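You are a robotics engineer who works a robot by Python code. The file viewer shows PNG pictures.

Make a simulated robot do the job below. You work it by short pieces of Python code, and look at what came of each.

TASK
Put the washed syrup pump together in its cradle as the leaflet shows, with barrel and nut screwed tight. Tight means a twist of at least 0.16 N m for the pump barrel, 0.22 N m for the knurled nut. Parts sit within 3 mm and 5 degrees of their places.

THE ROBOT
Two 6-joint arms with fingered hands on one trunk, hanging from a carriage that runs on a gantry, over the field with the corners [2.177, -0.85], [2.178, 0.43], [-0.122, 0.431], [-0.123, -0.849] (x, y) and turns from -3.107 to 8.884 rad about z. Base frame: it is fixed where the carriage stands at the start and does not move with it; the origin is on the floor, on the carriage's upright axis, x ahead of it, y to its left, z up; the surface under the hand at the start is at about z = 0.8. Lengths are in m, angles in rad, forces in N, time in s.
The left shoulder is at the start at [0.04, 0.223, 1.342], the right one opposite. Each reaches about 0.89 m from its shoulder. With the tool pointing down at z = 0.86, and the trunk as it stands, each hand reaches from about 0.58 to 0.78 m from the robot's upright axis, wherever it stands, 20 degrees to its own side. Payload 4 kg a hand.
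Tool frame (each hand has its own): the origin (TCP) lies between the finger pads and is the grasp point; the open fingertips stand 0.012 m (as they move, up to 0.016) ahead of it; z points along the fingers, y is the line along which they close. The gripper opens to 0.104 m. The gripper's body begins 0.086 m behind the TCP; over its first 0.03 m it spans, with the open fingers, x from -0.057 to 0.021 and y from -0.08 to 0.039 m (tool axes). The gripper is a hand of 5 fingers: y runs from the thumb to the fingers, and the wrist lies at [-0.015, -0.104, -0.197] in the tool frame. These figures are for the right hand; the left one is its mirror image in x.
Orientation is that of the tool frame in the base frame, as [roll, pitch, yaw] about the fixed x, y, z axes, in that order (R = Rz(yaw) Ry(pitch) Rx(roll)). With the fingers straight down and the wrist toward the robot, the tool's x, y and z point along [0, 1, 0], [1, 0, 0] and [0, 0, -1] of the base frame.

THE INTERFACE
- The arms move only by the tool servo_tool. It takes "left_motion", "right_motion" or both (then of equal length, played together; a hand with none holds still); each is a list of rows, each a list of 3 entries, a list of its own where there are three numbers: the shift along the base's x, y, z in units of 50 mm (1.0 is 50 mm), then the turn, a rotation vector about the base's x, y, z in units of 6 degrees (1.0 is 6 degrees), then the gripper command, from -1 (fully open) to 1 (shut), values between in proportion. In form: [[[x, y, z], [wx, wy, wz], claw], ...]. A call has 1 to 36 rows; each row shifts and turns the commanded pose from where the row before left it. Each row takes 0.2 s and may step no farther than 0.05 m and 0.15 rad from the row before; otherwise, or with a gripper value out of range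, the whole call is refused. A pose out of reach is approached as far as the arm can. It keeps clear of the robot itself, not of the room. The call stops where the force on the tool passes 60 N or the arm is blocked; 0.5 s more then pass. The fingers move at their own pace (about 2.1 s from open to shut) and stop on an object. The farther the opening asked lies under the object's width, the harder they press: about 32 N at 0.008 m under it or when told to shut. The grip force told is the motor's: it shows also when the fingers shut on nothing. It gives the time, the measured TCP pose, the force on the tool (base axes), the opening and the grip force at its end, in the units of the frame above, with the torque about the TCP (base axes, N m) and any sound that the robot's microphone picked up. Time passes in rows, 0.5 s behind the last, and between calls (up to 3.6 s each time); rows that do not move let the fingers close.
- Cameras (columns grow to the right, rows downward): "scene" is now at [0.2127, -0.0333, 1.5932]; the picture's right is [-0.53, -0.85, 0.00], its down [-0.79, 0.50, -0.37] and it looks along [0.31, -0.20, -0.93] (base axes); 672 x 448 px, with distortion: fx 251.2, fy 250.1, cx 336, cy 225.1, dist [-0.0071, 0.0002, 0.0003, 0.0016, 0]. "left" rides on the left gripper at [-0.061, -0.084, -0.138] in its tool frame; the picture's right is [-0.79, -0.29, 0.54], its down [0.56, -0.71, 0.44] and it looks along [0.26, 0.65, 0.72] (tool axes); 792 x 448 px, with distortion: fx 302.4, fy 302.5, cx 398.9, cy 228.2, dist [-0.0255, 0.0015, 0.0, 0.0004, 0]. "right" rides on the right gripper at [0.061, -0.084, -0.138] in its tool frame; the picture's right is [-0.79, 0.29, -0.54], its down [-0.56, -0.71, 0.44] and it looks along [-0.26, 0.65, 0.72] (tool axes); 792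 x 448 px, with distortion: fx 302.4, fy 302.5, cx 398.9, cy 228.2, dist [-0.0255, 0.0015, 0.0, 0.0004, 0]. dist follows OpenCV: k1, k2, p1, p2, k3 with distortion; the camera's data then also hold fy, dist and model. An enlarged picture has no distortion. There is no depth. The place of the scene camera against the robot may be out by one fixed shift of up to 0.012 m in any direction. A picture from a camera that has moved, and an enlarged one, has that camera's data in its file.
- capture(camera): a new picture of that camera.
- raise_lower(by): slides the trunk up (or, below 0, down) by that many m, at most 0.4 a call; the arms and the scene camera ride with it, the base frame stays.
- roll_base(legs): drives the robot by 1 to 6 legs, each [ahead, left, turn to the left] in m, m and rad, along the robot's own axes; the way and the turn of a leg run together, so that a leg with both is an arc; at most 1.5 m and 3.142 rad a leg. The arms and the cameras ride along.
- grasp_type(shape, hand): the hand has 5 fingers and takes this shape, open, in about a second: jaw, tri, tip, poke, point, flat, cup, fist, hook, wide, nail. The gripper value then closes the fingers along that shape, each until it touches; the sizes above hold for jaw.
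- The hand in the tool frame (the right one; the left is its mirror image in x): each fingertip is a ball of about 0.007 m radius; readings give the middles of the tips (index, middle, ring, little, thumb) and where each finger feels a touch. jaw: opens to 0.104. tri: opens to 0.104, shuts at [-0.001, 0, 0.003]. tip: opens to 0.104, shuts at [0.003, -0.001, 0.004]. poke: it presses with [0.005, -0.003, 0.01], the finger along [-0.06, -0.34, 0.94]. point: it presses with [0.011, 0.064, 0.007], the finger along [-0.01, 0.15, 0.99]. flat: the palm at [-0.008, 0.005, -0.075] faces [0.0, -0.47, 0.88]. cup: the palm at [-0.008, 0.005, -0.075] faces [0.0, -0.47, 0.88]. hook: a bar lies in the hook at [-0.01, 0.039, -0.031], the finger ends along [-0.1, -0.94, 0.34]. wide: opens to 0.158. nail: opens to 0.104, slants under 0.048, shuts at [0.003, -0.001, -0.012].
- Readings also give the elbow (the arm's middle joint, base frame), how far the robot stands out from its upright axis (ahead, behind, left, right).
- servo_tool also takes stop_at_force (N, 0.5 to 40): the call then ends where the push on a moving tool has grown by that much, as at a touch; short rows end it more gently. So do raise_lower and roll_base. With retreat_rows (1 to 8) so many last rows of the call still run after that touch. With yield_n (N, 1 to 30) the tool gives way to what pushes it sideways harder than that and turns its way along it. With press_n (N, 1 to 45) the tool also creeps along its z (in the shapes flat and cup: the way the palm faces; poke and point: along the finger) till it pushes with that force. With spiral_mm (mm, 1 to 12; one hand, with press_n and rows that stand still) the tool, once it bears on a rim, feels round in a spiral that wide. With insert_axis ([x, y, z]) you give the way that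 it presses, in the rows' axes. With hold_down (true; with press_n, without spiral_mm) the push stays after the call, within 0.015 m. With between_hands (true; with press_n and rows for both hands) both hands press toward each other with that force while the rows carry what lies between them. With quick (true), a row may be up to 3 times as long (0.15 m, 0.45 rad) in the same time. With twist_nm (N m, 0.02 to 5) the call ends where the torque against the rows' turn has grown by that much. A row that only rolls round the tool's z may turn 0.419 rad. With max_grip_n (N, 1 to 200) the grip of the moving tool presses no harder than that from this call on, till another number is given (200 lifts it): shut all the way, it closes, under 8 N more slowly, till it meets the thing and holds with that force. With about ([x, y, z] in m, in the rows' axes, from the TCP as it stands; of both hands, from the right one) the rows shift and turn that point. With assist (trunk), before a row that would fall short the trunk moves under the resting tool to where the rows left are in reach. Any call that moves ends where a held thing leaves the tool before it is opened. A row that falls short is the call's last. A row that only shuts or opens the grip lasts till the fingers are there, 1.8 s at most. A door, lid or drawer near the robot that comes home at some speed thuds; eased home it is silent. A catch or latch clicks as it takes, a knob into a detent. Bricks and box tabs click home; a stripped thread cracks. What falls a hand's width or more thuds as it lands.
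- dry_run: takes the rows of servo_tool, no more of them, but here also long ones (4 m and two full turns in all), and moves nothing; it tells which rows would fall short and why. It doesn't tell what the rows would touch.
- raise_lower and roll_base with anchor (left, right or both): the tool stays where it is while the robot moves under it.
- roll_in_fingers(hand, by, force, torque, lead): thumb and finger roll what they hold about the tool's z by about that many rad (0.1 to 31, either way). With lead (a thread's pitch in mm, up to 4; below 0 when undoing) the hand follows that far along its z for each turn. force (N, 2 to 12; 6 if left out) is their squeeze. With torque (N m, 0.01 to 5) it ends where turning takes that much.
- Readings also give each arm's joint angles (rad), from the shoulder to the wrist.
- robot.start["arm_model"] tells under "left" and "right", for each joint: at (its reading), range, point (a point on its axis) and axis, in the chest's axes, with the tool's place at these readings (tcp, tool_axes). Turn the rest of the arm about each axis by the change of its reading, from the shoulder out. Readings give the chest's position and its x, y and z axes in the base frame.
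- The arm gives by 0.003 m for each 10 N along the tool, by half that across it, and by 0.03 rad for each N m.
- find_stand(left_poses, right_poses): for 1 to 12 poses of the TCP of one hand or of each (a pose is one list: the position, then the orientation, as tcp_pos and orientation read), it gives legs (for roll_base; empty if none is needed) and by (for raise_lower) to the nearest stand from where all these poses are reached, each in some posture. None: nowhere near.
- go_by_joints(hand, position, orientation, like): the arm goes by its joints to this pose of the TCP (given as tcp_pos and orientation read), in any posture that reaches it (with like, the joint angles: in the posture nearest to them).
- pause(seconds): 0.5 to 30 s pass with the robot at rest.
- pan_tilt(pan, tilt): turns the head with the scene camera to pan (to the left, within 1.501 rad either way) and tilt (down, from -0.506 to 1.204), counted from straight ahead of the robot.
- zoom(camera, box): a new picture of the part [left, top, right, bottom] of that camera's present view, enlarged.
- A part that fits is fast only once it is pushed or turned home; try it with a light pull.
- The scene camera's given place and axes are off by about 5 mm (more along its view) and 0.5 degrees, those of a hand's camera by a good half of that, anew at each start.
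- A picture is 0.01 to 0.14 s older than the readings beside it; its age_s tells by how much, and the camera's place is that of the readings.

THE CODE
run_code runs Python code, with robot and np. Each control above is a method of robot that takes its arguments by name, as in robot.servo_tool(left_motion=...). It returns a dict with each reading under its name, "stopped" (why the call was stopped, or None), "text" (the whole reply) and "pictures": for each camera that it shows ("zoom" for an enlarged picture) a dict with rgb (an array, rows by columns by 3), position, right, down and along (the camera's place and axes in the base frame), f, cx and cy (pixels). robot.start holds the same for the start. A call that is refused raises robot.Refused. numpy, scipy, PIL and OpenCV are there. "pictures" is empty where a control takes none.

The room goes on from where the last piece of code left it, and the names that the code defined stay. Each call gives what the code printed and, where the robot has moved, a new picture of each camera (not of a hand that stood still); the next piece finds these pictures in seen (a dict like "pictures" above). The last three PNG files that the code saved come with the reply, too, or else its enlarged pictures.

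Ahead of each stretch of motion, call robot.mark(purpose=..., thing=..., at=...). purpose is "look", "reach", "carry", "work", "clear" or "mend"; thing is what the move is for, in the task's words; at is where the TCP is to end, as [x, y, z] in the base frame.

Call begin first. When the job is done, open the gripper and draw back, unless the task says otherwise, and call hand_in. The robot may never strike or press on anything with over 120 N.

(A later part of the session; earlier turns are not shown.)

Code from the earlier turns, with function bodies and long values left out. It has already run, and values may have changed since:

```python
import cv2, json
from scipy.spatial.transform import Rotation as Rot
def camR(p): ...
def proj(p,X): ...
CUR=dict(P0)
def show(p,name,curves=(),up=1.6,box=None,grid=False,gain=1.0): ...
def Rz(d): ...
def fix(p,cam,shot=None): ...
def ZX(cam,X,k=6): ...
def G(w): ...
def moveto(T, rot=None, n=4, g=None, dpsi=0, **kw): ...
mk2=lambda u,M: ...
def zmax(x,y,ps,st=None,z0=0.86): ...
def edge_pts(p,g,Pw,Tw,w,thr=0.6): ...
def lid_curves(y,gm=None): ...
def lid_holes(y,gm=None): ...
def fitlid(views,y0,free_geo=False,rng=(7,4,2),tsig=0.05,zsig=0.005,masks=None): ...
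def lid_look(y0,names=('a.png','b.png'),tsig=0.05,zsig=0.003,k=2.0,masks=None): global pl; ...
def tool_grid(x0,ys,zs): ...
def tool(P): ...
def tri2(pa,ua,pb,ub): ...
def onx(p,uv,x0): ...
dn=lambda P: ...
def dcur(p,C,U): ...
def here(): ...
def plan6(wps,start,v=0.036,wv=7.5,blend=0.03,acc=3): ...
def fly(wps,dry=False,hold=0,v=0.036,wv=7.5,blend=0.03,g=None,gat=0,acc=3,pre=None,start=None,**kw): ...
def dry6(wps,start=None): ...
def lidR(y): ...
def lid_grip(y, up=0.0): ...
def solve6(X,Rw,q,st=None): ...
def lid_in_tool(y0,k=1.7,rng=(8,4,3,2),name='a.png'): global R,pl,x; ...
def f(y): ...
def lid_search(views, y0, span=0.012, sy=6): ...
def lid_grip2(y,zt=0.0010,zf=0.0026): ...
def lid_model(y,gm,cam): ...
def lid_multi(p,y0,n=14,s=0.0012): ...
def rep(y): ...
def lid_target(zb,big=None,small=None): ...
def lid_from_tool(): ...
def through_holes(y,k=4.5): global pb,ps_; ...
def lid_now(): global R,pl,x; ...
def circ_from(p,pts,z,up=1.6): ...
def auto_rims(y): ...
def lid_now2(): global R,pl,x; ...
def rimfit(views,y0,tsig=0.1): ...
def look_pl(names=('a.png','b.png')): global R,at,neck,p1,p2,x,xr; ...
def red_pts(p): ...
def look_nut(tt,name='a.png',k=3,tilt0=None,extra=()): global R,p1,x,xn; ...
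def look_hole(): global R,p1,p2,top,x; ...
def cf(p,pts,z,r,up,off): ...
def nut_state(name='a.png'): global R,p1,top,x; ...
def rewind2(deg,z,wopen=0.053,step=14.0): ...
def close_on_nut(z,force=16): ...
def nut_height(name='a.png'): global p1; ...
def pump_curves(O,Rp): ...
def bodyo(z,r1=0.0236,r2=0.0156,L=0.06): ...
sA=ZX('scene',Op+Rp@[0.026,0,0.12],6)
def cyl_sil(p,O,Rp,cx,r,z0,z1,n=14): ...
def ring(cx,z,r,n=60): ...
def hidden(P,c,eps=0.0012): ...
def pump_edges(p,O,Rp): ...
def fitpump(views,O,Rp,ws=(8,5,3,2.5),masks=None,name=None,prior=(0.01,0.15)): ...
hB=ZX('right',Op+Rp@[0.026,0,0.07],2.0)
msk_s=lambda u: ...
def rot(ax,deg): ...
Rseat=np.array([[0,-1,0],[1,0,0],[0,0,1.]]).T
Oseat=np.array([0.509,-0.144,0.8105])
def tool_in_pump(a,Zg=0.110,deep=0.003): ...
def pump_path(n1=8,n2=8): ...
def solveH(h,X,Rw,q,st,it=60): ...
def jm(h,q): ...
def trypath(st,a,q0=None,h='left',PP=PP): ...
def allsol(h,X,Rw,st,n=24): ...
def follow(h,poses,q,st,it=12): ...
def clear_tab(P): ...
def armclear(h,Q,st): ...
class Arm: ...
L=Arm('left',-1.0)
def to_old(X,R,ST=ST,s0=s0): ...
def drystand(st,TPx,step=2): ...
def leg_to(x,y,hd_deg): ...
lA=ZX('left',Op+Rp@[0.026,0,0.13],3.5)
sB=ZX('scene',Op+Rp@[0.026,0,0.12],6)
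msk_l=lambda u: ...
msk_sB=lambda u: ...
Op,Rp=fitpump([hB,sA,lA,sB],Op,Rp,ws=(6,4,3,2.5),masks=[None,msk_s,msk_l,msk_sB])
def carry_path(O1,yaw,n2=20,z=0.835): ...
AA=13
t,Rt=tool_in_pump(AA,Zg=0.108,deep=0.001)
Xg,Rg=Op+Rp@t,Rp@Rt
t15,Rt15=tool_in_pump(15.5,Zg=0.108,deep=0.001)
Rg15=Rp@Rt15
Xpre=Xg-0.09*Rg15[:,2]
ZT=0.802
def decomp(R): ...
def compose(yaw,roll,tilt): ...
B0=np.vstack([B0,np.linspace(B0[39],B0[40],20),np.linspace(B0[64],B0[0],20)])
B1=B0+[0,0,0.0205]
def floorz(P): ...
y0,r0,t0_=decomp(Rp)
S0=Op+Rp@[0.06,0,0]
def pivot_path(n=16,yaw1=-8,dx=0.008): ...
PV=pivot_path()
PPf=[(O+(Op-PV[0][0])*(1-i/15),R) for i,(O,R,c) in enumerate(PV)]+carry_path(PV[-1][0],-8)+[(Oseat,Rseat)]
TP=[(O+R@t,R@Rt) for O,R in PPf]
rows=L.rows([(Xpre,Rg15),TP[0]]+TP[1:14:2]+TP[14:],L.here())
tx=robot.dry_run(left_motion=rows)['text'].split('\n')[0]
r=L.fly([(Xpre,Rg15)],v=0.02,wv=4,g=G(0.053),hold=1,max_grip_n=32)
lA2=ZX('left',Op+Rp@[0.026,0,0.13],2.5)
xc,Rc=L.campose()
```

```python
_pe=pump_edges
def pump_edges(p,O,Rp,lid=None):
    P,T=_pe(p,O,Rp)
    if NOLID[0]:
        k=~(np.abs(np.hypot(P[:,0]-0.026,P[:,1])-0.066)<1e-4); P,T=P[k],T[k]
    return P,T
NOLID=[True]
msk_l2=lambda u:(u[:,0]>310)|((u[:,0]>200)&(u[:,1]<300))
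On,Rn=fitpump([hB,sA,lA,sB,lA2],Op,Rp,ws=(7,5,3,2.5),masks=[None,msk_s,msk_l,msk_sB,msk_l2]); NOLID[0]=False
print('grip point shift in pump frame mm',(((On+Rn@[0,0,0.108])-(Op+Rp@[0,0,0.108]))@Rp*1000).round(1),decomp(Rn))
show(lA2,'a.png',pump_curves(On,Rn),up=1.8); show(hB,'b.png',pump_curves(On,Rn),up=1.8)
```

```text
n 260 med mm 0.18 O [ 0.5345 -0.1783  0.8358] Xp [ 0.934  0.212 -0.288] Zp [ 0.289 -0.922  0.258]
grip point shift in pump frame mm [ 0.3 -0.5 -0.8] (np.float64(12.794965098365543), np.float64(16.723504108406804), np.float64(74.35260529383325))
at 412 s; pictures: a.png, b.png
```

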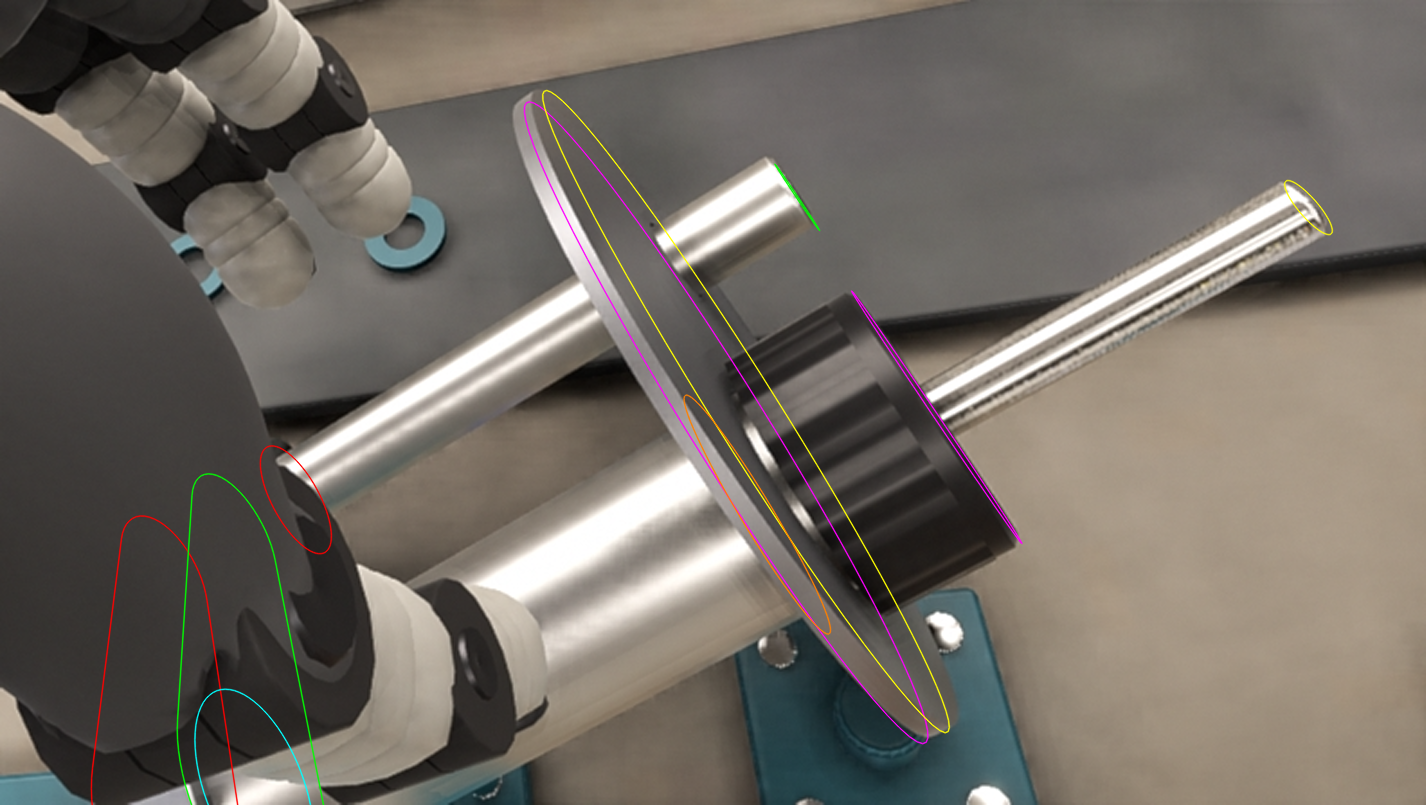

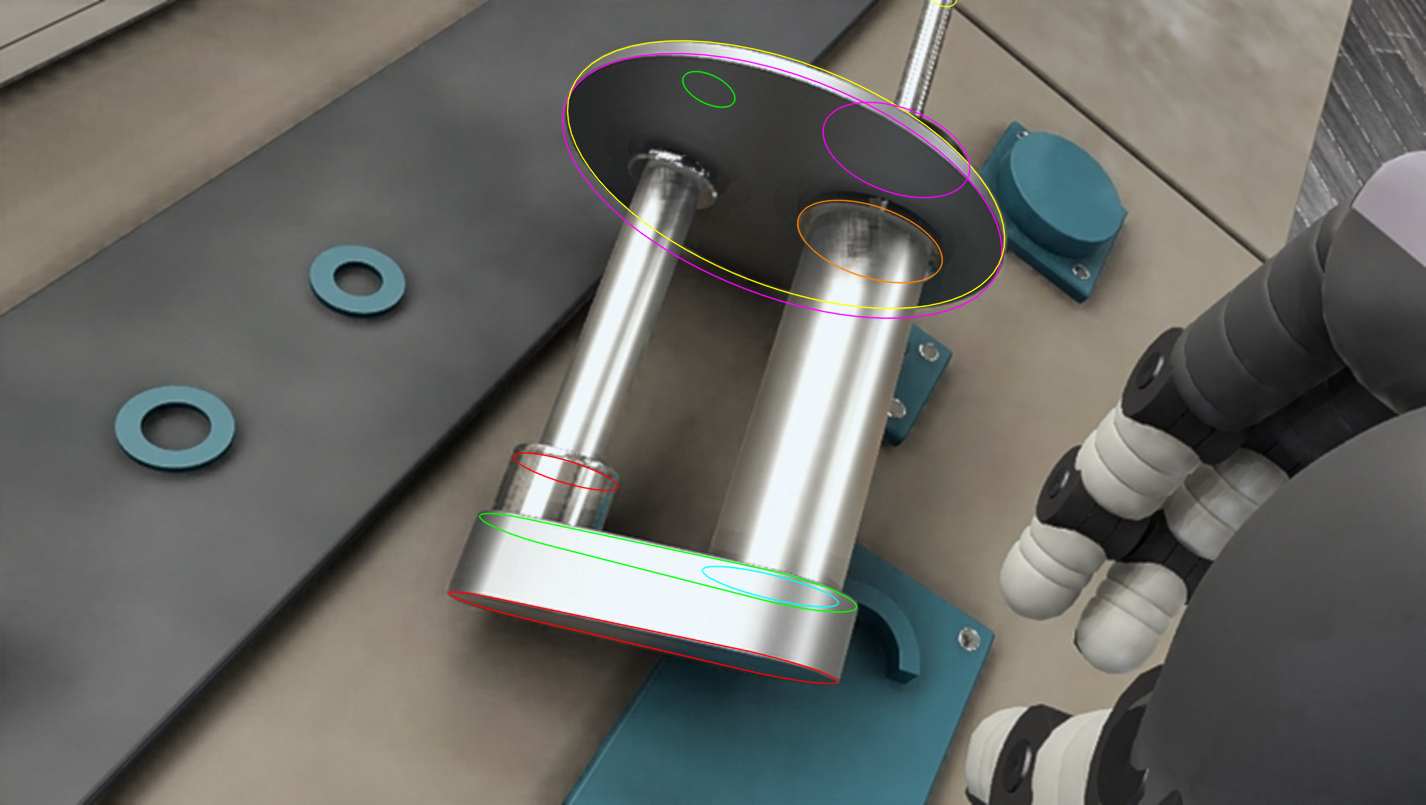

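```python
Op,Rp=On,Rn
t,Rt=tool_in_pump(13.5,Zg=0.1075,deep=0.001); Xg,Rg=Op+Rp@t,Rp@Rt
robot.mark(purpose='mend',thing='pump barrel',at=[float(v) for v in Xg])
r=L.fly([(Xg-0.04*Rg[:,2],Rg),(Xg,Rg)],v=0.012,wv=2,hold=1,stop_at_force=4)
L.calib(); xc,Rc=L.campose(); print('tcp in pump',((xc-Op)@Rp*1000).round(1),np.degrees(Rot.from_matrix(Rg@Rc.T).as_rotvec()).round(2),r['left_joint angles'])
lA3=ZX('left',Op+Rp@[0.026,0,0.13],1.8); show(lA3,'a.png',pump_curves(Op,Rp),up=1.8)
```

```text
t 416.5 stop None pos [0.5663, -0.2755, 0.861] psi 16.7 zaxis [ 0.015 -0.275 -0.961] F [-0.4, -0.1, -0.9] T [-0.02, -0.01, -0.01] w 0.0523 gf 0.0
    left joints allow a turn about the tool's z of: [0.873, -0.349]
obs [('s', 's_fr', np.float64(0.0)), ('l', 'p_nl', np.float64(0.0)), ('l', 'p_nr', np.float64(0.0)), ('l', 's_fr', np.float64(0.0))]
CAL [ 0.   2.  -2.3  3.   4.6  1.9] shot {'left': [0.4, 0.5, 0.4, -1.3, -0.3, -0.2], 'scene': [-0.0, 0.1, 0.0, -1.3, -0.3, -0.1]}
tcp by cam [ 0.5657 -0.2765  0.8617] read [ 0.5663 -0.2755  0.861 ] rot diff [-0.04  0.02 -0.01]
tcp in pump [  0.9  -1.4 106.2] [ 0.57 -0.01 -0.26] [-0.11, 0.22, 0.0, 1.73, 2.749, 1.456, -1.339]
at 416 s; pictures: scene, left, a.png
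```

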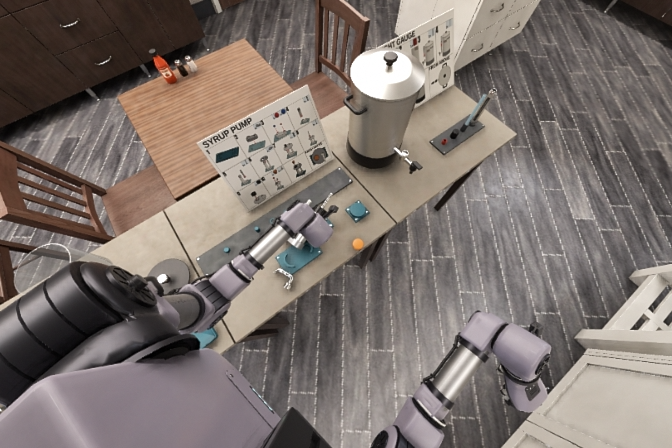

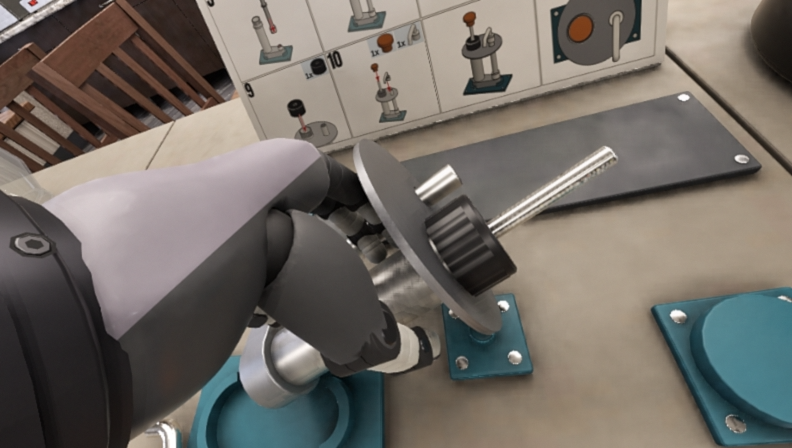

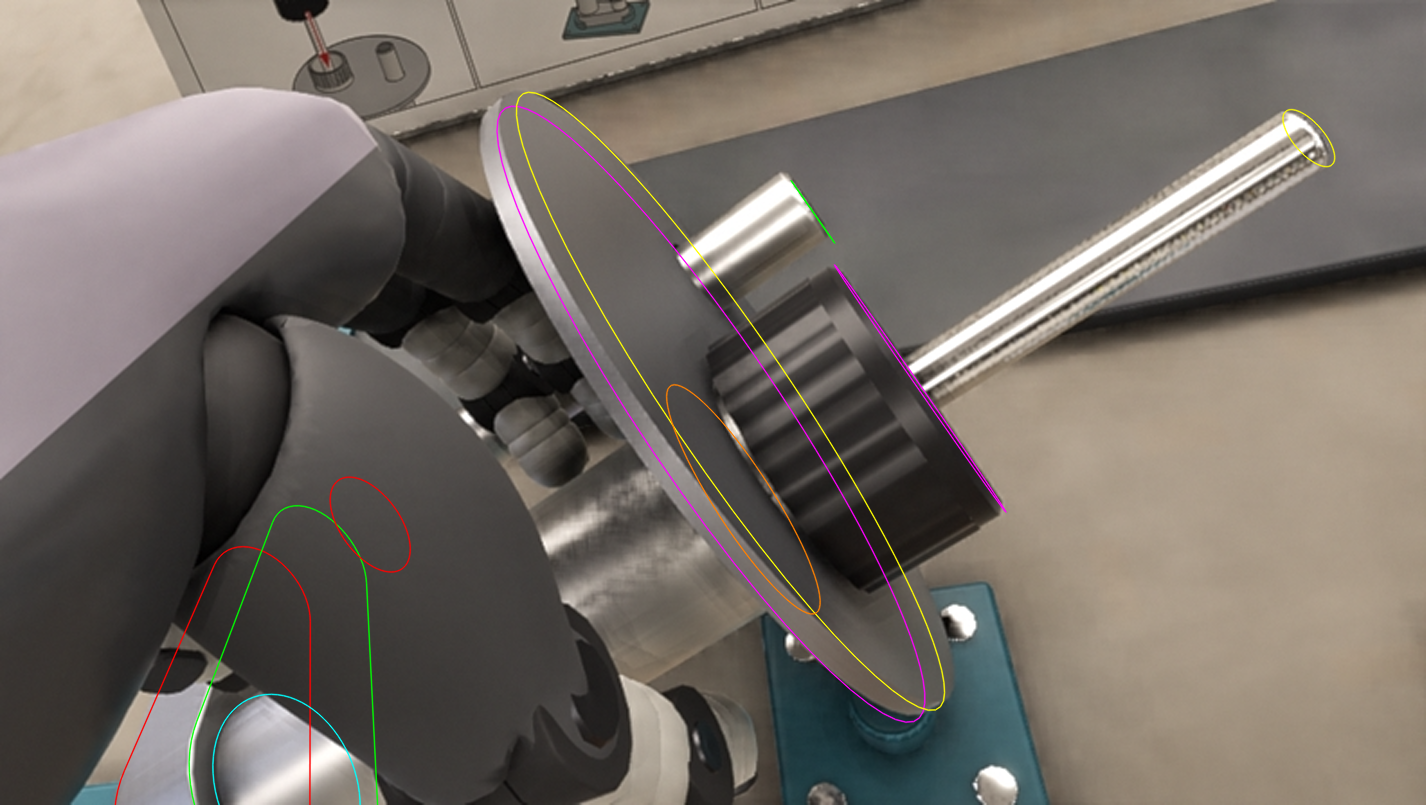

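```python
d=Rp@np.array([-0.0006,0.0003,0.0025])
r=L.run([[(d/0.05).round(5).tolist(),[0,0,0],G(0.045)],[[0,0,0],[0,0,0],G(0.026)],[[0,0,0],[0,0,0],G(0.026)],[[0,0,0],[0,0,0],G(0.026)]],max_grip_n=40)
print(r['left_fingertips'])
L.calib(); xc,Rc=L.campose(); print('tcp in pump',((xc-Op)@Rp*1000).round(1))
lA3=ZX('left',Op+Rp@[0.026,0,0.13],1.8); show(lA3,'a.png',pump_curves(Op,Rp),up=1.8)
```

```text
t 418.1 stop None pos [0.5651, -0.2791, 0.8628] psi 16.7 zaxis [ 0.015 -0.275 -0.961] F [-0.2, -0.8, -1.3] T [0.02, -0.01, -0.05] w 0.0276 gf 10.5
    left joints allow a turn about the tool's z of: [0.873, -0.349]
    left_mean force: [-0.9, -0.28, -0.2]
    left_touch: [[-0.0073, 0.0186, 0.0041], [0.0098, 0.0183, 0.0031], -, -, [-0.0003, -0.0179, 0.0035]]
[[-0.0073, 0.0217, 0.0036], [0.0099, 0.0219, 0.0029], [0.0274, -0.0052, -0.0637], [0.0422, -0.0089, -0.0684], [0.0003, -0.023, 0.0025]]
obs [('s', 'c_fl', np.float64(0.0)), ('s', 's_fl', np.float64(0.0)), ('s', 's_fr', np.float64(0.0)), ('l', 'p_nl', np.float64(0.0)), ('l', 'p_nr', np.float64(0.0)), ('l', 's_fr', np.float64(0.0))]
CAL [ 0.4  2.2 -2.5  3.4  4.5  1.9] shot {'left': [0.6, 0.1, -0.6, 0.0, 1.9, 0.2], 'scene': [0.0, 0.2, -0.3, -1.4, -0.2, -0.5]}
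tcp by cam [ 0.5654 -0.279   0.8627] read [ 0.5651 -0.2791  0.8628] rot diff [-0.1  -0.03 -0.02]
tcp in pump [ -0.2  -1.4 108.7]
at 418 s; pictures: scene, left, a.png
```

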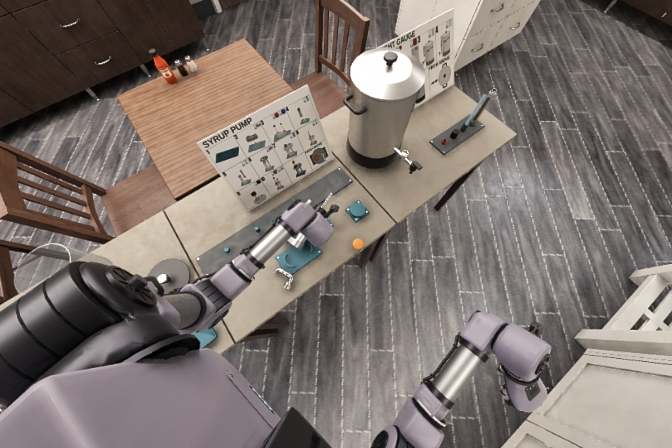

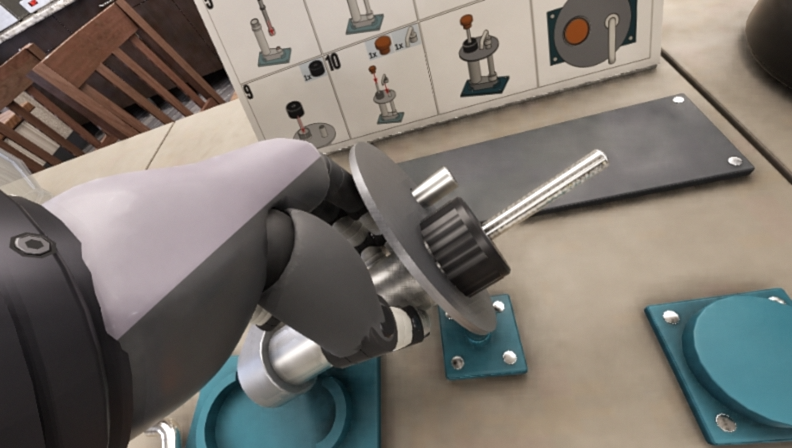

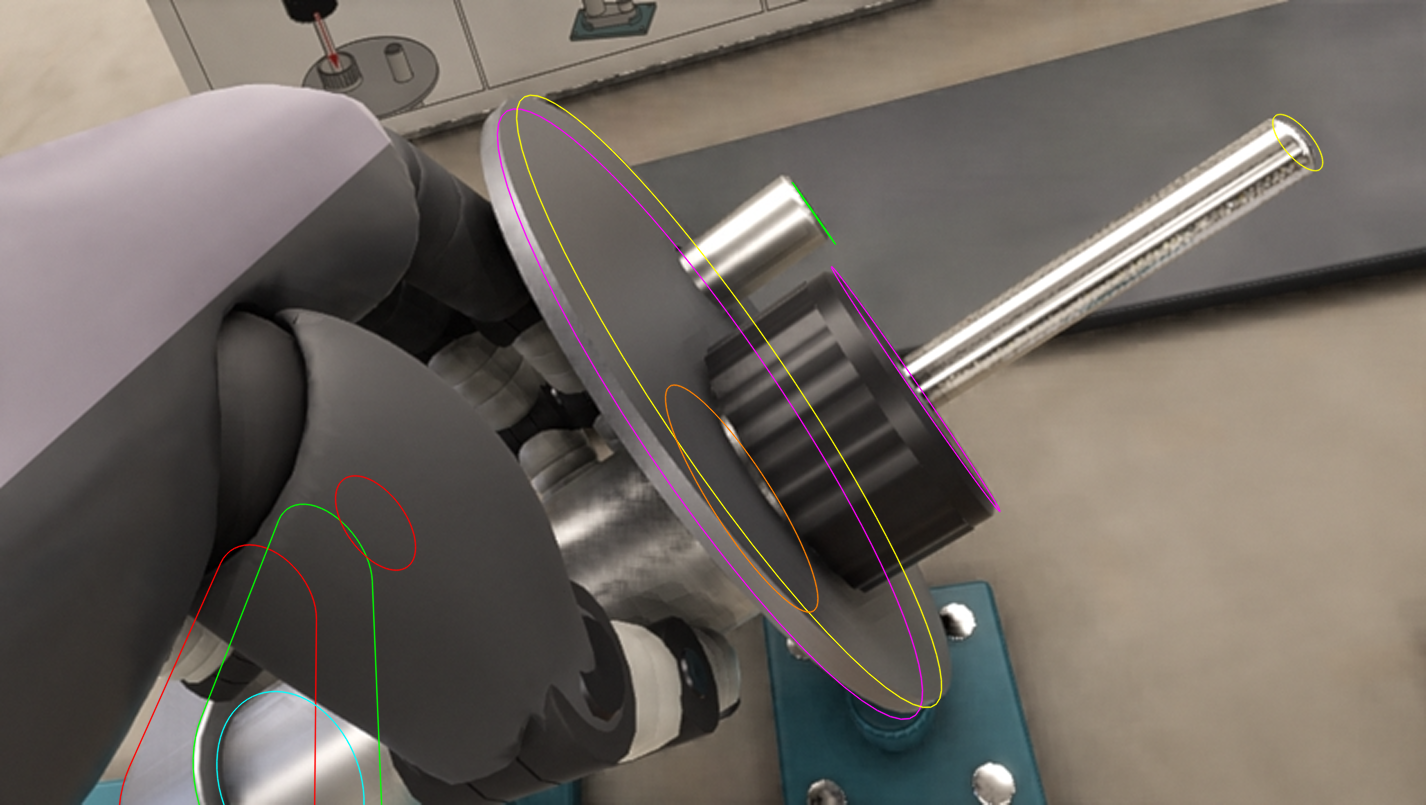

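```python
d=0.004*Rc[:,2]
r=L.run([[[0,0,0],[0,0,0],G(0.042)],[(d/0.05).round(5).tolist(),[0,0,0],G(0.042)],[[0,0,0],[0,0,0],G(0.042)],[[0,0,0],[0,0,0],G(0.012)],[[0,0,0],[0,0,0],G(0.012)],[[0,0,0],[0,0,0],G(0.012)]],max_grip_n=40)
print(r['left_fingertips'])
L.calib(); xc,Rc=L.campose(); print('tcp in pump',((xc-Op)@Rp*1000).round(1))
lA3=ZX('left',Op+Rp@[0.026,0,0.13],1.8); show(lA3,'a.png',pump_curves(Op,Rp),up=1.8)
```

```text
t 421.8 stop None pos [0.5663, -0.2786, 0.8589] psi 16.5 zaxis [ 0.012 -0.275 -0.961] F [0.7, -1.9, -0.3] T [-0.03, 0.08, -0.02] w 0.0256 gf 31.7
    left joints allow a turn about the tool's z of: [0.873, -0.349]
    left_mean force: [0.07, -0.8, 0.14]
    left_touch: [[-0.0067, 0.0182, 0.0011], [0.0105, 0.0168, 0.002], -, -, [0.0004, -0.0178, -0.0005]]
[[-0.007, 0.0208, 0.0042], [0.0106, 0.0212, 0.0042], [0.0268, -0.005, -0.0656], [0.0428, -0.0069, -0.0701], [0.0006, -0.0221, 0.0014]]
obs [('s', 'c_fl', np.float64(0.1)), ('s', 's_fl', np.float64(0.0)), ('s', 's_fr', np.float64(0.1)), ('l', 'p_nl', np.float64(0.0)), ('l', 'p_nr', np.float64(0.0)), ('l', 's_fr', np.float64(0.0))]
CAL [ 0.3  2.  -2.5  3.2  4.5  1.8] shot {'left': [-0.3, -0.3, -0.0, 0.5, -0.4, -0.4], 'scene': [0.0, 0.3, -0.4, -1.4, -0.1, -0.2]}
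tcp by cam [ 0.5661 -0.2797  0.8587] read [ 0.5663 -0.2786  0.8589] rot diff [-0.06 -0.05  0.06]
tcp in pump [  1.4  -5.1 108.5]
at 422 s; pictures: scene, left, a.png
```

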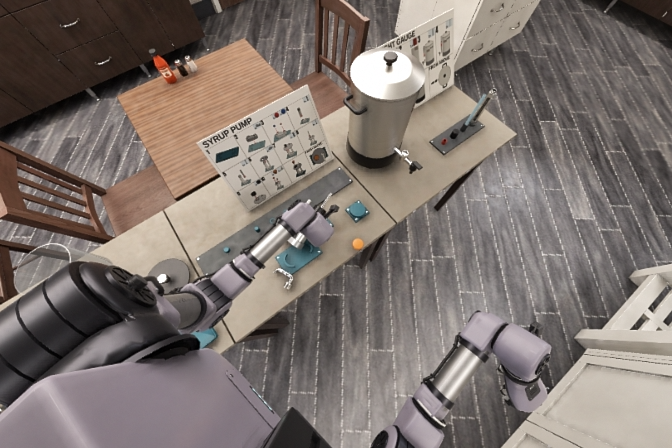

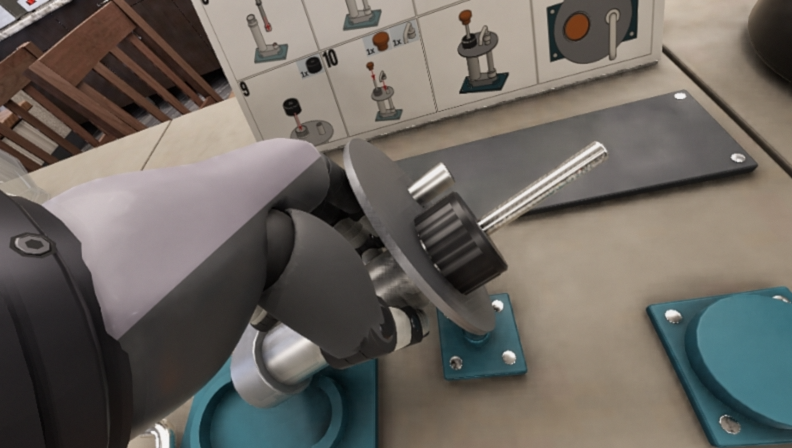

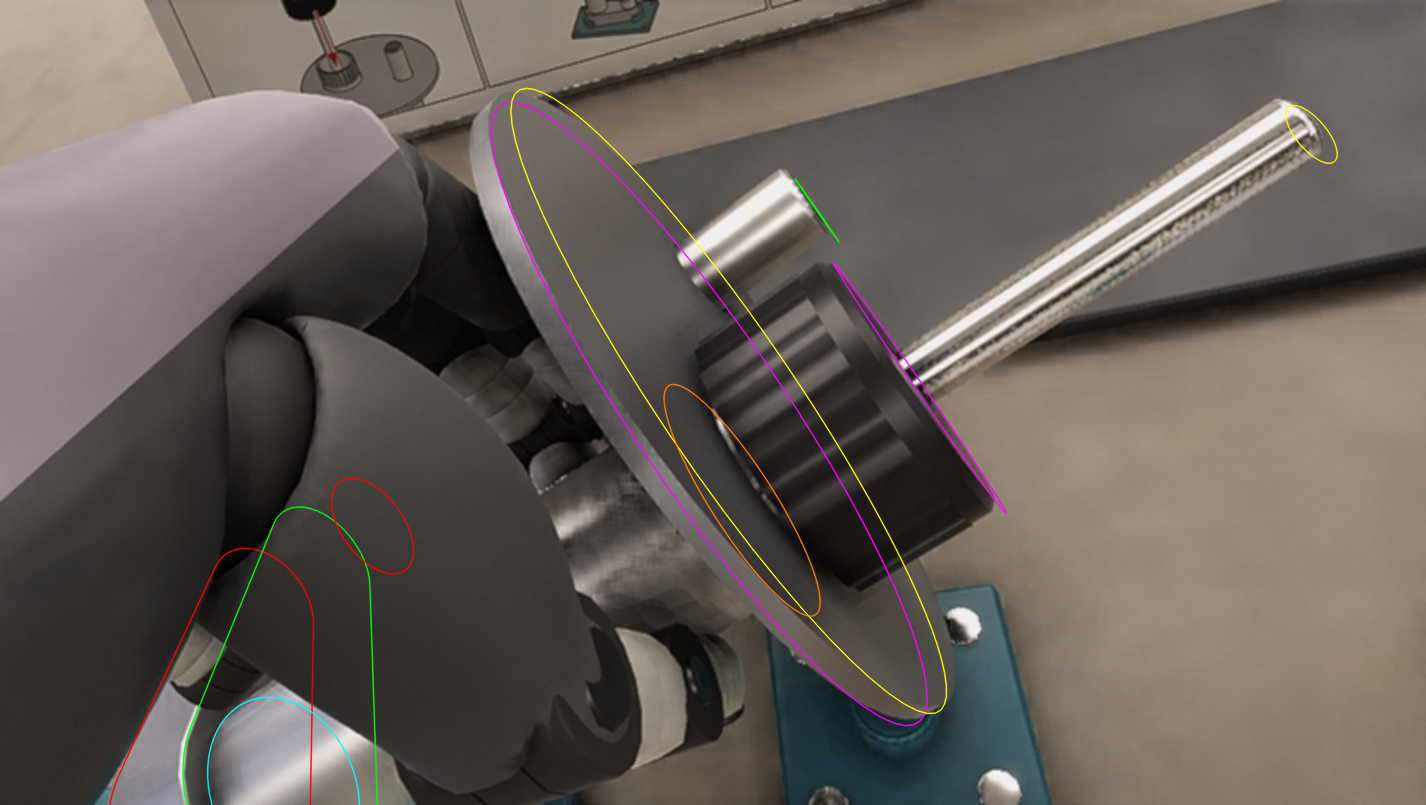

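```python
def hand_mask_left(pz):
    # pixels of the enlarged picture that are not covered by the left hand (polygon in the plain picture)
    poly=np.array([[0,190],[45,195],[280,135],[330,150],[362,200],[395,250],[385,300],[432,305],[434,340],[350,372],[300,345],[250,320],[140,448],[0,448]],np.float32)
    base=fix(CUR['left'],'left')
    def f(u):
        D=np.stack([(u[:,0]-pz['cx'])/pz['f'],(u[:,1]-pz['cy'])/pz['f'],np.ones(len(u))],1)@camR(pz).T
        v=proj(base,base['position']+D*0.2)
        return np.array([cv2.pointPolygonTest(poly,(float(a),float(b)),True)<-3 for a,b in v])
    return f
def refit(O,R,scene_mask=None,ws=(10,7,4,3),nolid=True,k=1.5,name=('a.png','b.png')):
    l=ZX('left',O+R@[0.01,0,0.10],k); s_=ZX('scene',O+R@[0.026,0,0.11],6); NOLID[0]=nolid
    O,R=fitpump([l,s_],O,R,ws=ws,masks=[hand_mask_left(l),scene_mask]); NOLID[0]=False
    show(l,name[0],pump_curves(O,R),up=1.7); show(s_,name[1],pump_curves(O,R),up=1.7)
    xc,Rc=L.campose(); print('ypr',np.round(decomp(R),1),'tcp in pump',((xc-O)@R*1000).round(1),'tool z in pump',(Rc[:,2]@R).round(3),'tool y',(Rc[:,1]@R).round(3))
    return O,R
Op,Rp=refit(Op,Rp,scene_mask=lambda u:(u[:,1]<150)&(u[:,0]>330),ws=(6,4,3))
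xc,Rc=L.here(); tG=(xc-Op)@Rp; RG=Rp.T@Rc
y0,r0,t0_=decomp(Rp); S0=Op+Rp@[0.06,0,0]; PV=pivot_path(16); print('z shift',(PV[0][0]-Op)*1000,[round(c*1000,1) for O,R,c in PV])
PVc=[(O+(Op-PV[0][0])*(1-i/15),R) for i,(O,R,c) in enumerate(PV)]
TP=[(O+R@tG,R@RG) for O,R in PVc]
robot.mark(purpose='mend',thing='toppled pump',at=[float(v) for v in TP[-1][0]])
r=L.fly(TP[1:5],v=0.012,wv=2.5,blend=0.004,hold=2)
L.calib(); xc,Rc=L.campose(); Rq=Rc@RG.T; Oq=xc-Rq@tG; print('expected',Oq.round(4),np.round(decomp(Rq),1))
Oq,Rq=refit(Oq,Rq,scene_mask=lambda u:(u[:,1]<190)&(u[:,0]>300))
```

```text
n 69 med mm 0.36 O [ 0.534  -0.1812  0.8404] Xp [ 0.878  0.177 -0.445] Zp [ 0.307 -0.922  0.238]
ypr [11.4 26.4 74.6] tcp in pump [  2.5  -6.3 105. ] tool z in pump [ 0.389 -0.921  0.03 ] tool y [0.921 0.39  0.014]
z shift [0.     0.     3.4583] [np.float64(4.6), np.float64(4.8), np.float64(5.0), np.float64(5.3), np.float64(5.4), np.float64(5.6), np.float64(5.8), np.float64(6.1), np.float64(6.4), np.float64(6.8), np.float64(7.2), np.float64(7.8), np.float64(8.5), np.float64(9.3), np.float64(10.3), np.float64(11.5)]
t 425.2 stop None pos [0.5729, -0.2575, 0.8889] psi 20.9 zaxis [ 0.107 -0.543 -0.833] F [-0.4, -1.2, -5.7] T [0.02, -0.05, 0.0] w 0.0252 gf 31.6
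    left joints allow a turn about the tool's z of: [1.92, -0.175]
    left_mean force: [-0.38, -0.41, -6.07]
    left_touch: [[-0.0071, 0.0167, 0.0016], [0.0097, 0.0169, 0.0004], -, -, [0.0004, -0.0179, -0.0015]]
obs [('s', 'c_fl', np.float64(0.2)), ('s', 'p_fl', np.float64(0.1)), ('s', 'p_nl', np.float64(0.3)), ('s', 's_fl', np.float64(0.0)), ('s', 's_fr', np.float64(0.1)), ('l', 'c_fr', np.float64(0.0)), ('l', 'p_fl', np.float64(0.0)), ('l', 'p_fr', np.float64(0.0)), ('l', 'p_nl', np.float64(0.0)), ('l', 'p_nr', np.float64(0.0))]
CAL [ 0.3  1.8 -2.6  2.9  4.5  1.8] shot {'left': [0.1, -0.7, -0.7, 0.8, 0.8, 0.1], 'scene': [-0.1, 0.4, -0.2, -1.2, -0.0, -0.4]}
tcp by cam [ 0.574  -0.2587  0.888 ] read [ 0.5729 -0.2575  0.8889] rot diff [ 0.03 -0.    0.07]
expected [ 0.5343 -0.1741  0.8397] [ 8.7 26.1 55. ]
n 76 med mm 0.52 O [ 0.5336 -0.1729  0.8358] Xp [ 0.902  0.227 -0.366] Zp [ 0.397 -0.768  0.503]
ypr [14.1 21.5 57.3] tcp in pump [ -2.1  -3.9 108.2] tool z in pump [ 0.279 -0.959  0.04 ] tool y [0.959 0.281 0.039]
at 425 s; pictures: scene, left, a.png, b.png
```

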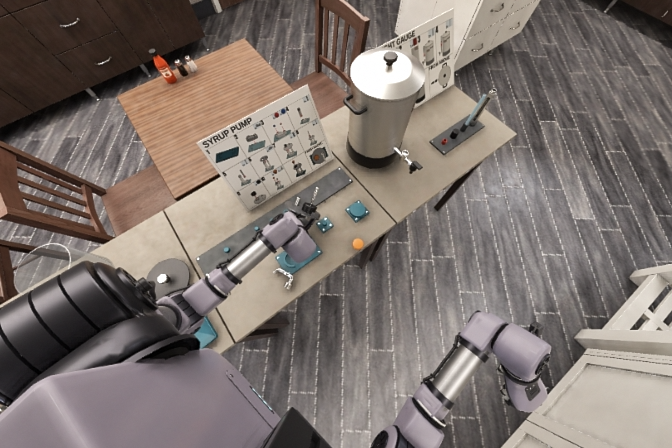

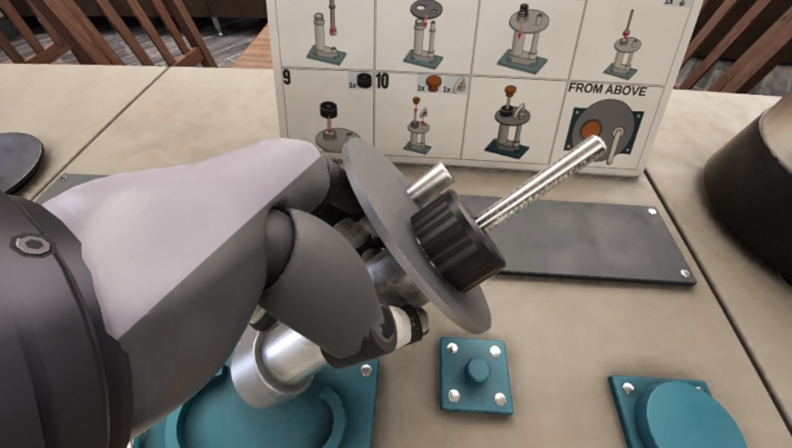

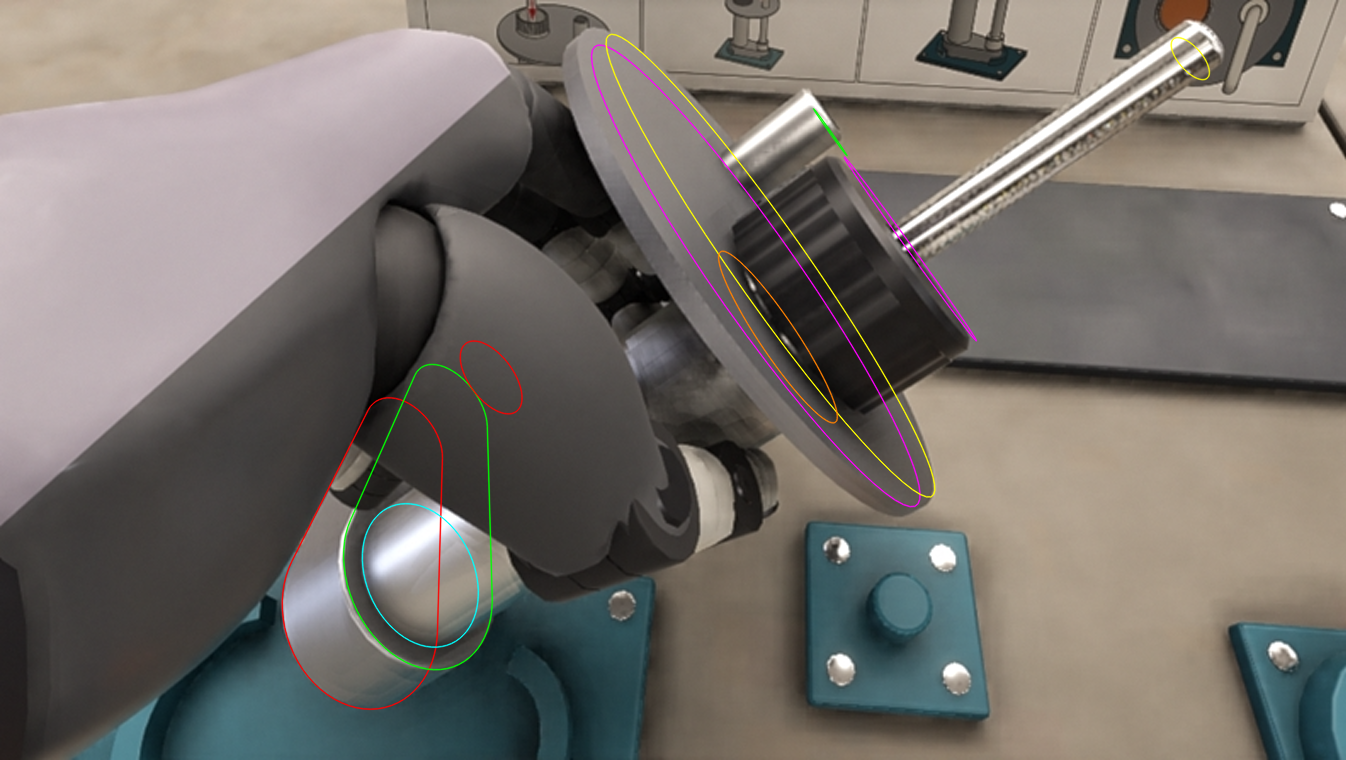

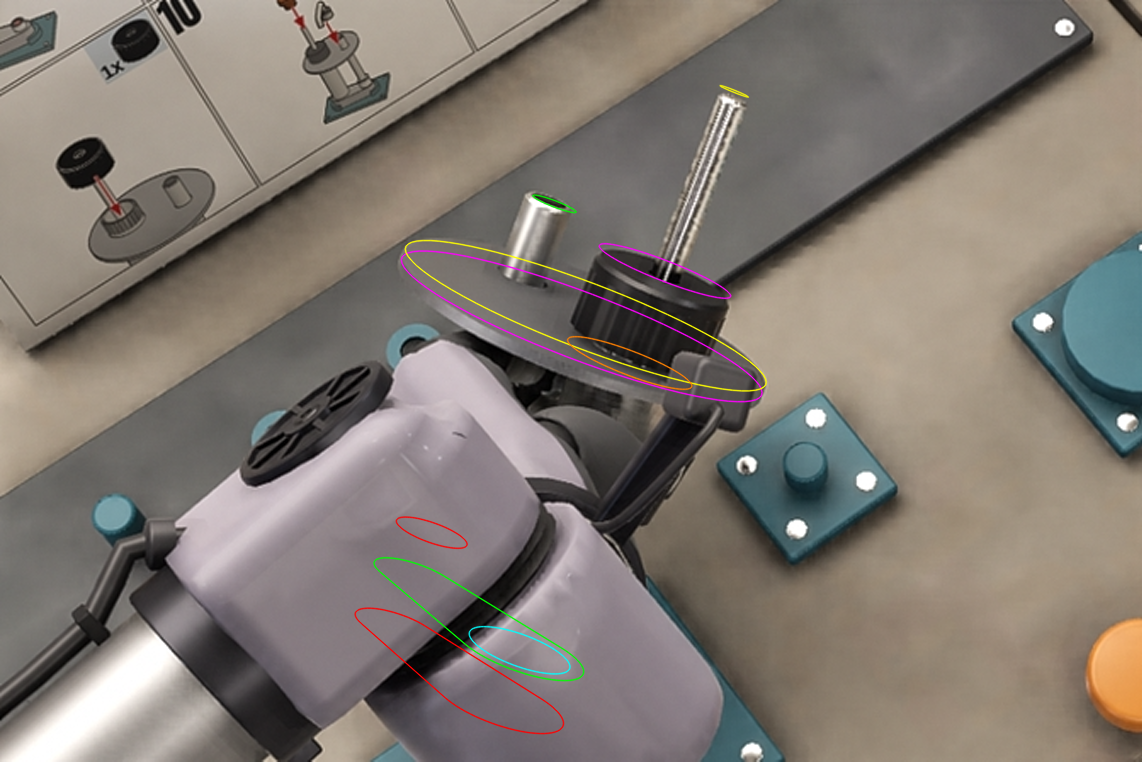

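```python
def pump_edges(p,O,Rp):
    P,T=_pe(p,O,Rp); c=(np.array(p['position'])-O)@Rp
    if NOLID[0]:
        k=~(np.abs(np.hypot(P[:,0]-0.026,P[:,1])-0.066)<1e-4); P,T=P[k],T[k]
    E=cyl_sil(p,O,Rp,0.06,0.008,0.145,0.163,10)
    for cx,z,r_ in((0.06,0.1655,0.0078),(0,0.2282,0.0048)):
        a,b=ring(cx,z,r_,24); d=c[:2]-[cx,0]; far=((a[:,:2]-[cx,0])@d<-0.3*r_*np.linalg.norm(d)) if c[2]>z else ((a[:,:2]-[cx,0])@d>0.3*r_*np.linalg.norm(d))
        E.append((a[far],b[far]))
    P2=np.vstack([e[0] for e in E]); T2=np.vstack([e[1] for e in E]); v=~hidden(P2,c)
    return np.vstack([P,P2[v]]),np.vstack([T,T2[v]])
# in-hand pose from just before the squeeze
tG=np.array([0.0014,-0.0045,0.1085]); RG=tool_in_pump(13.5)[1]
xc,Rc=L.campose(); Rq=Rc@RG.T; Oq=xc-Rq@tG
Oq,Rq=refit(Oq,Rq,scene_mask=lambda u:(u[:,1]<215)&(u[:,0]>230),ws=(8,6,4,3),nolid=False)
print('low',(B0@Rq.T+Oq)[:,2].min())
```

```text
n 226 med mm 0.27 O [ 0.5345 -0.1726  0.8337] Xp [ 0.925  0.205 -0.321] Zp [ 0.359 -0.748  0.558]
ypr [12.5 18.7 53.9] tcp in pump [  1.5  -7.8 108.9] tool z in pump [ 0.256 -0.966 -0.02 ] tool y [0.967 0.256 0.004]
low 0.8014681129236397
at 425 s; pictures: a.png, b.png
```

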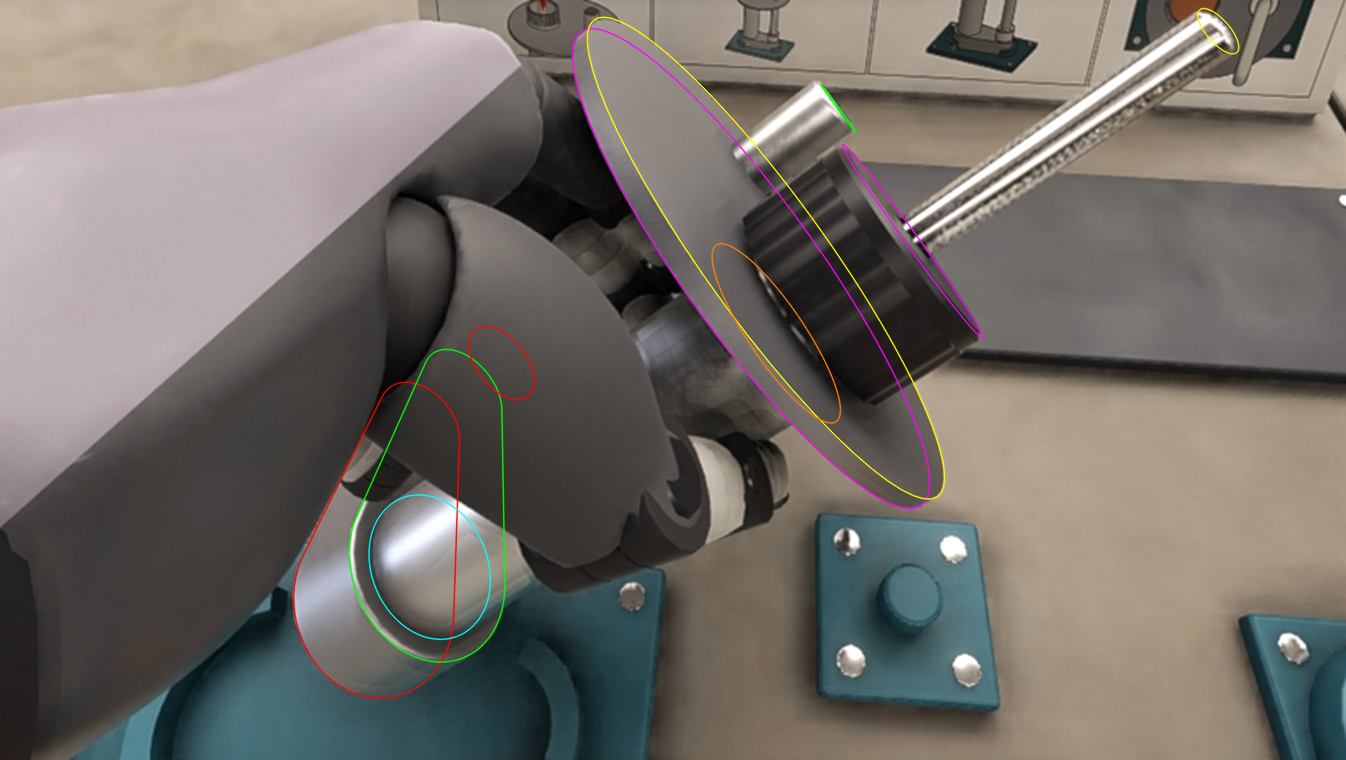

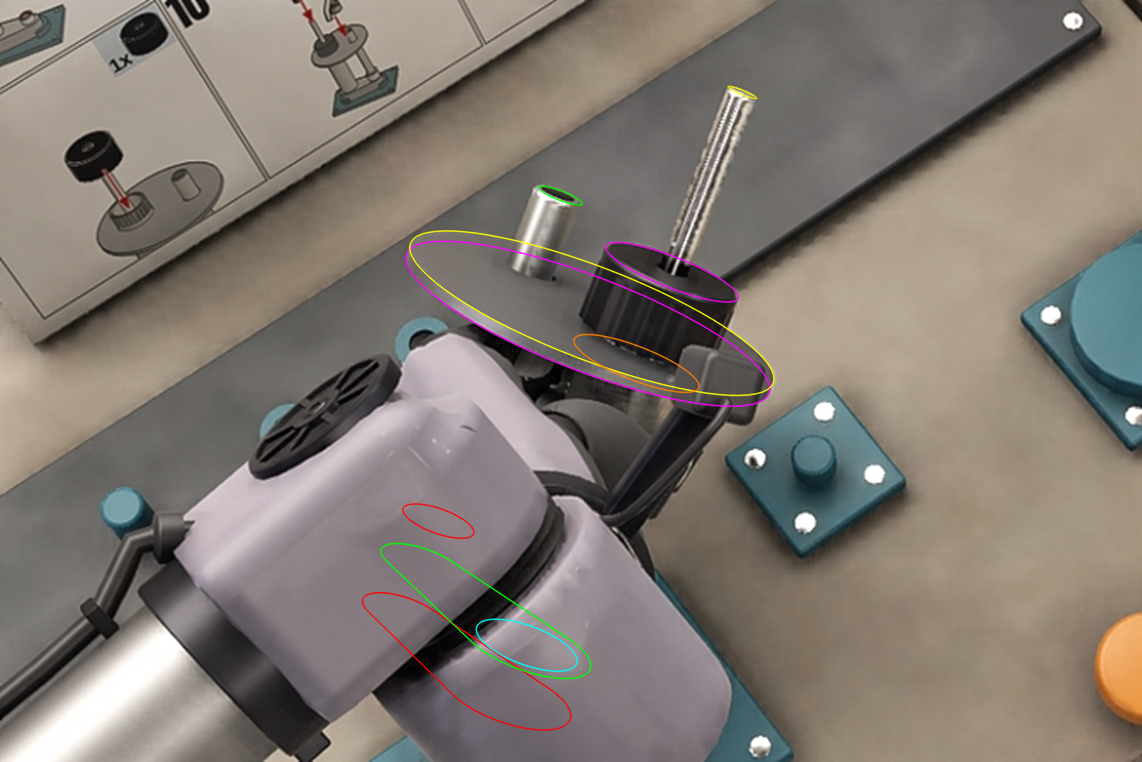

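```python
Op,Rp=Oq,Rq; xc,Rc=L.here(); tG=(xc-Op)@Rp; RG=Rp.T@Rc
y0,r0,t0_=decomp(Rp); S0=Op+Rp@[0.06,0,0]
def pivot_path(n=12,yaw1=-8,dx=0.008,roll1=None):
    out=[]; roll1=r0 if roll1 is None else roll1
    for s in np.linspace(0,1,n):
        R=compose(y0+(yaw1-y0)*s**1.3,r0+(roll1-r0)*s,t0_*(1-s))
        S=S0+0.0156*(R[:,1]-Rp[:,1])+[dx*s,0,0]; O=S-R@[0.06,0,0]
        P=B0@R.T+O; sm=B0[:,0]>0.05; O[2]+=(ZT-P[sm,2].min()); P=np.vstack([B0,B1])@R.T+O
        out.append((O,R,(P[:,2]-floorz(P))[np.tile(~sm,2)].min()))
    return out
PV=pivot_path(12,-8,0.008,16); print('z shift',(PV[0][0]-Op)*1000,[round(float(c)*1000,1) for O,R,c in PV])
TP=[(O+R@tG,R@RG) for O,R,c in PV]
CP=[(O+R@tG,R@RG) for O,R in carry_path(PV[-1][0],-8)+[(Oseat,Rseat)]]
tx=robot.dry_run(left_motion=L.rows(TP[1:]+CP,(xc,Rc)))['text'].split('\n')[0]; print(tx); assert tx.startswith('every')
robot.mark(purpose='mend',thing='toppled pump',at=[float(v) for v in TP[-1][0]])
r=L.fly(TP[1:],v=0.012,wv=3.0,blend=0.004,hold=2)
L.calib(); xc,Rc=L.campose(); Rq=Rc@RG.T; Oq=xc-Rq@tG; print('expected',Oq.round(4),np.round(decomp(Rq),1),r['left_joint angles'])
Oq,Rq=refit(Oq,Rq,scene_mask=None,ws=(8,6,4,3),nolid=False); print('low',(B0@Rq.T+Oq)[:,2].min())
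```

```text
z shift [0.     0.     0.5319] [1.4, 1.5, 2.4, 2.7, 3.0, 3.3, 3.8, 4.3, 4.7, 5.2, 6.0, 7.1]
every row is in reach
t 429.9 stop None pos [0.5701, -0.1571, 0.9276] psi 7.4 zaxis [ 0.103 -0.99  -0.091] F [-2.1, 0.8, -5.7] T [-0.04, 0.07, 0.02] w 0.0249 gf 32.2
    left joints allow a turn about the tool's z of: [4.887, -1.047]
    left_mean force: [-1.24, 0.51, -5.48]
    left_touch: [[-0.0075, 0.0174, -0.0011], [0.0096, 0.016, 0.0002], -, -, [0.001, -0.0168, -0.0043]]
obs [('s', 'c_fr', np.float64(0.1)), ('s', 'c_nr', np.float64(0.2)), ('s', 'p_fl', np.float64(0.4)), ('s', 'p_fr', np.float64(0.1)), ('s', 'p_nl', np.float64(0.1)), ('s', 'p_nr', np.float64(0.3)), ('s', 's_fl', np.float64(0.1)), ('s', 's_fr', np.float64(0.2)), ('s', 's_nl', np.float64(0.1)), ('l', 'c_fr', np.float64(0.0)), ('l', 'p_fl', np.float64(0.1)), ('l', 'p_fr', np.float64(0.1)), ('l', 'p_nl', np.float64(0.1)), ('l', 'p_nr', np.float64(0.1))]
CAL [ 0.6  2.3 -2.5  3.9  4.   1.7] shot {'left': [0.5, 0.5, -0.0, -0.1, 0.1, -1.4], 'scene': [-0.3, 0.5, -0.3, -1.2, -0.0, 0.1]}
tcp by cam [ 0.5713 -0.1602  0.9291] read [ 0.5701 -0.1571  0.9276] rot diff [-0.05  0.03 -0.07]
expected [ 0.5404 -0.1481  0.825 ] [-8.1 16.4 -0.1] [-0.723, 0.178, 0.0, 1.88, 1.51, 0.583, 0.567]
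n 308 med mm 0.22 O [ 0.5384 -0.1494  0.8241] Xp [ 0.945 -0.142 -0.294] Zp [ 0.296 -0.007  0.955]
ypr [-8.5 17.1 -2.1] tcp in pump [  1.8 -10.  110.1] tool z in pump [ 0.264 -0.963 -0.049] tool y [0.964 0.263 0.025]
low 0.8018503189137165
at 430 s; pictures: scene, left, a.png, b.png
```

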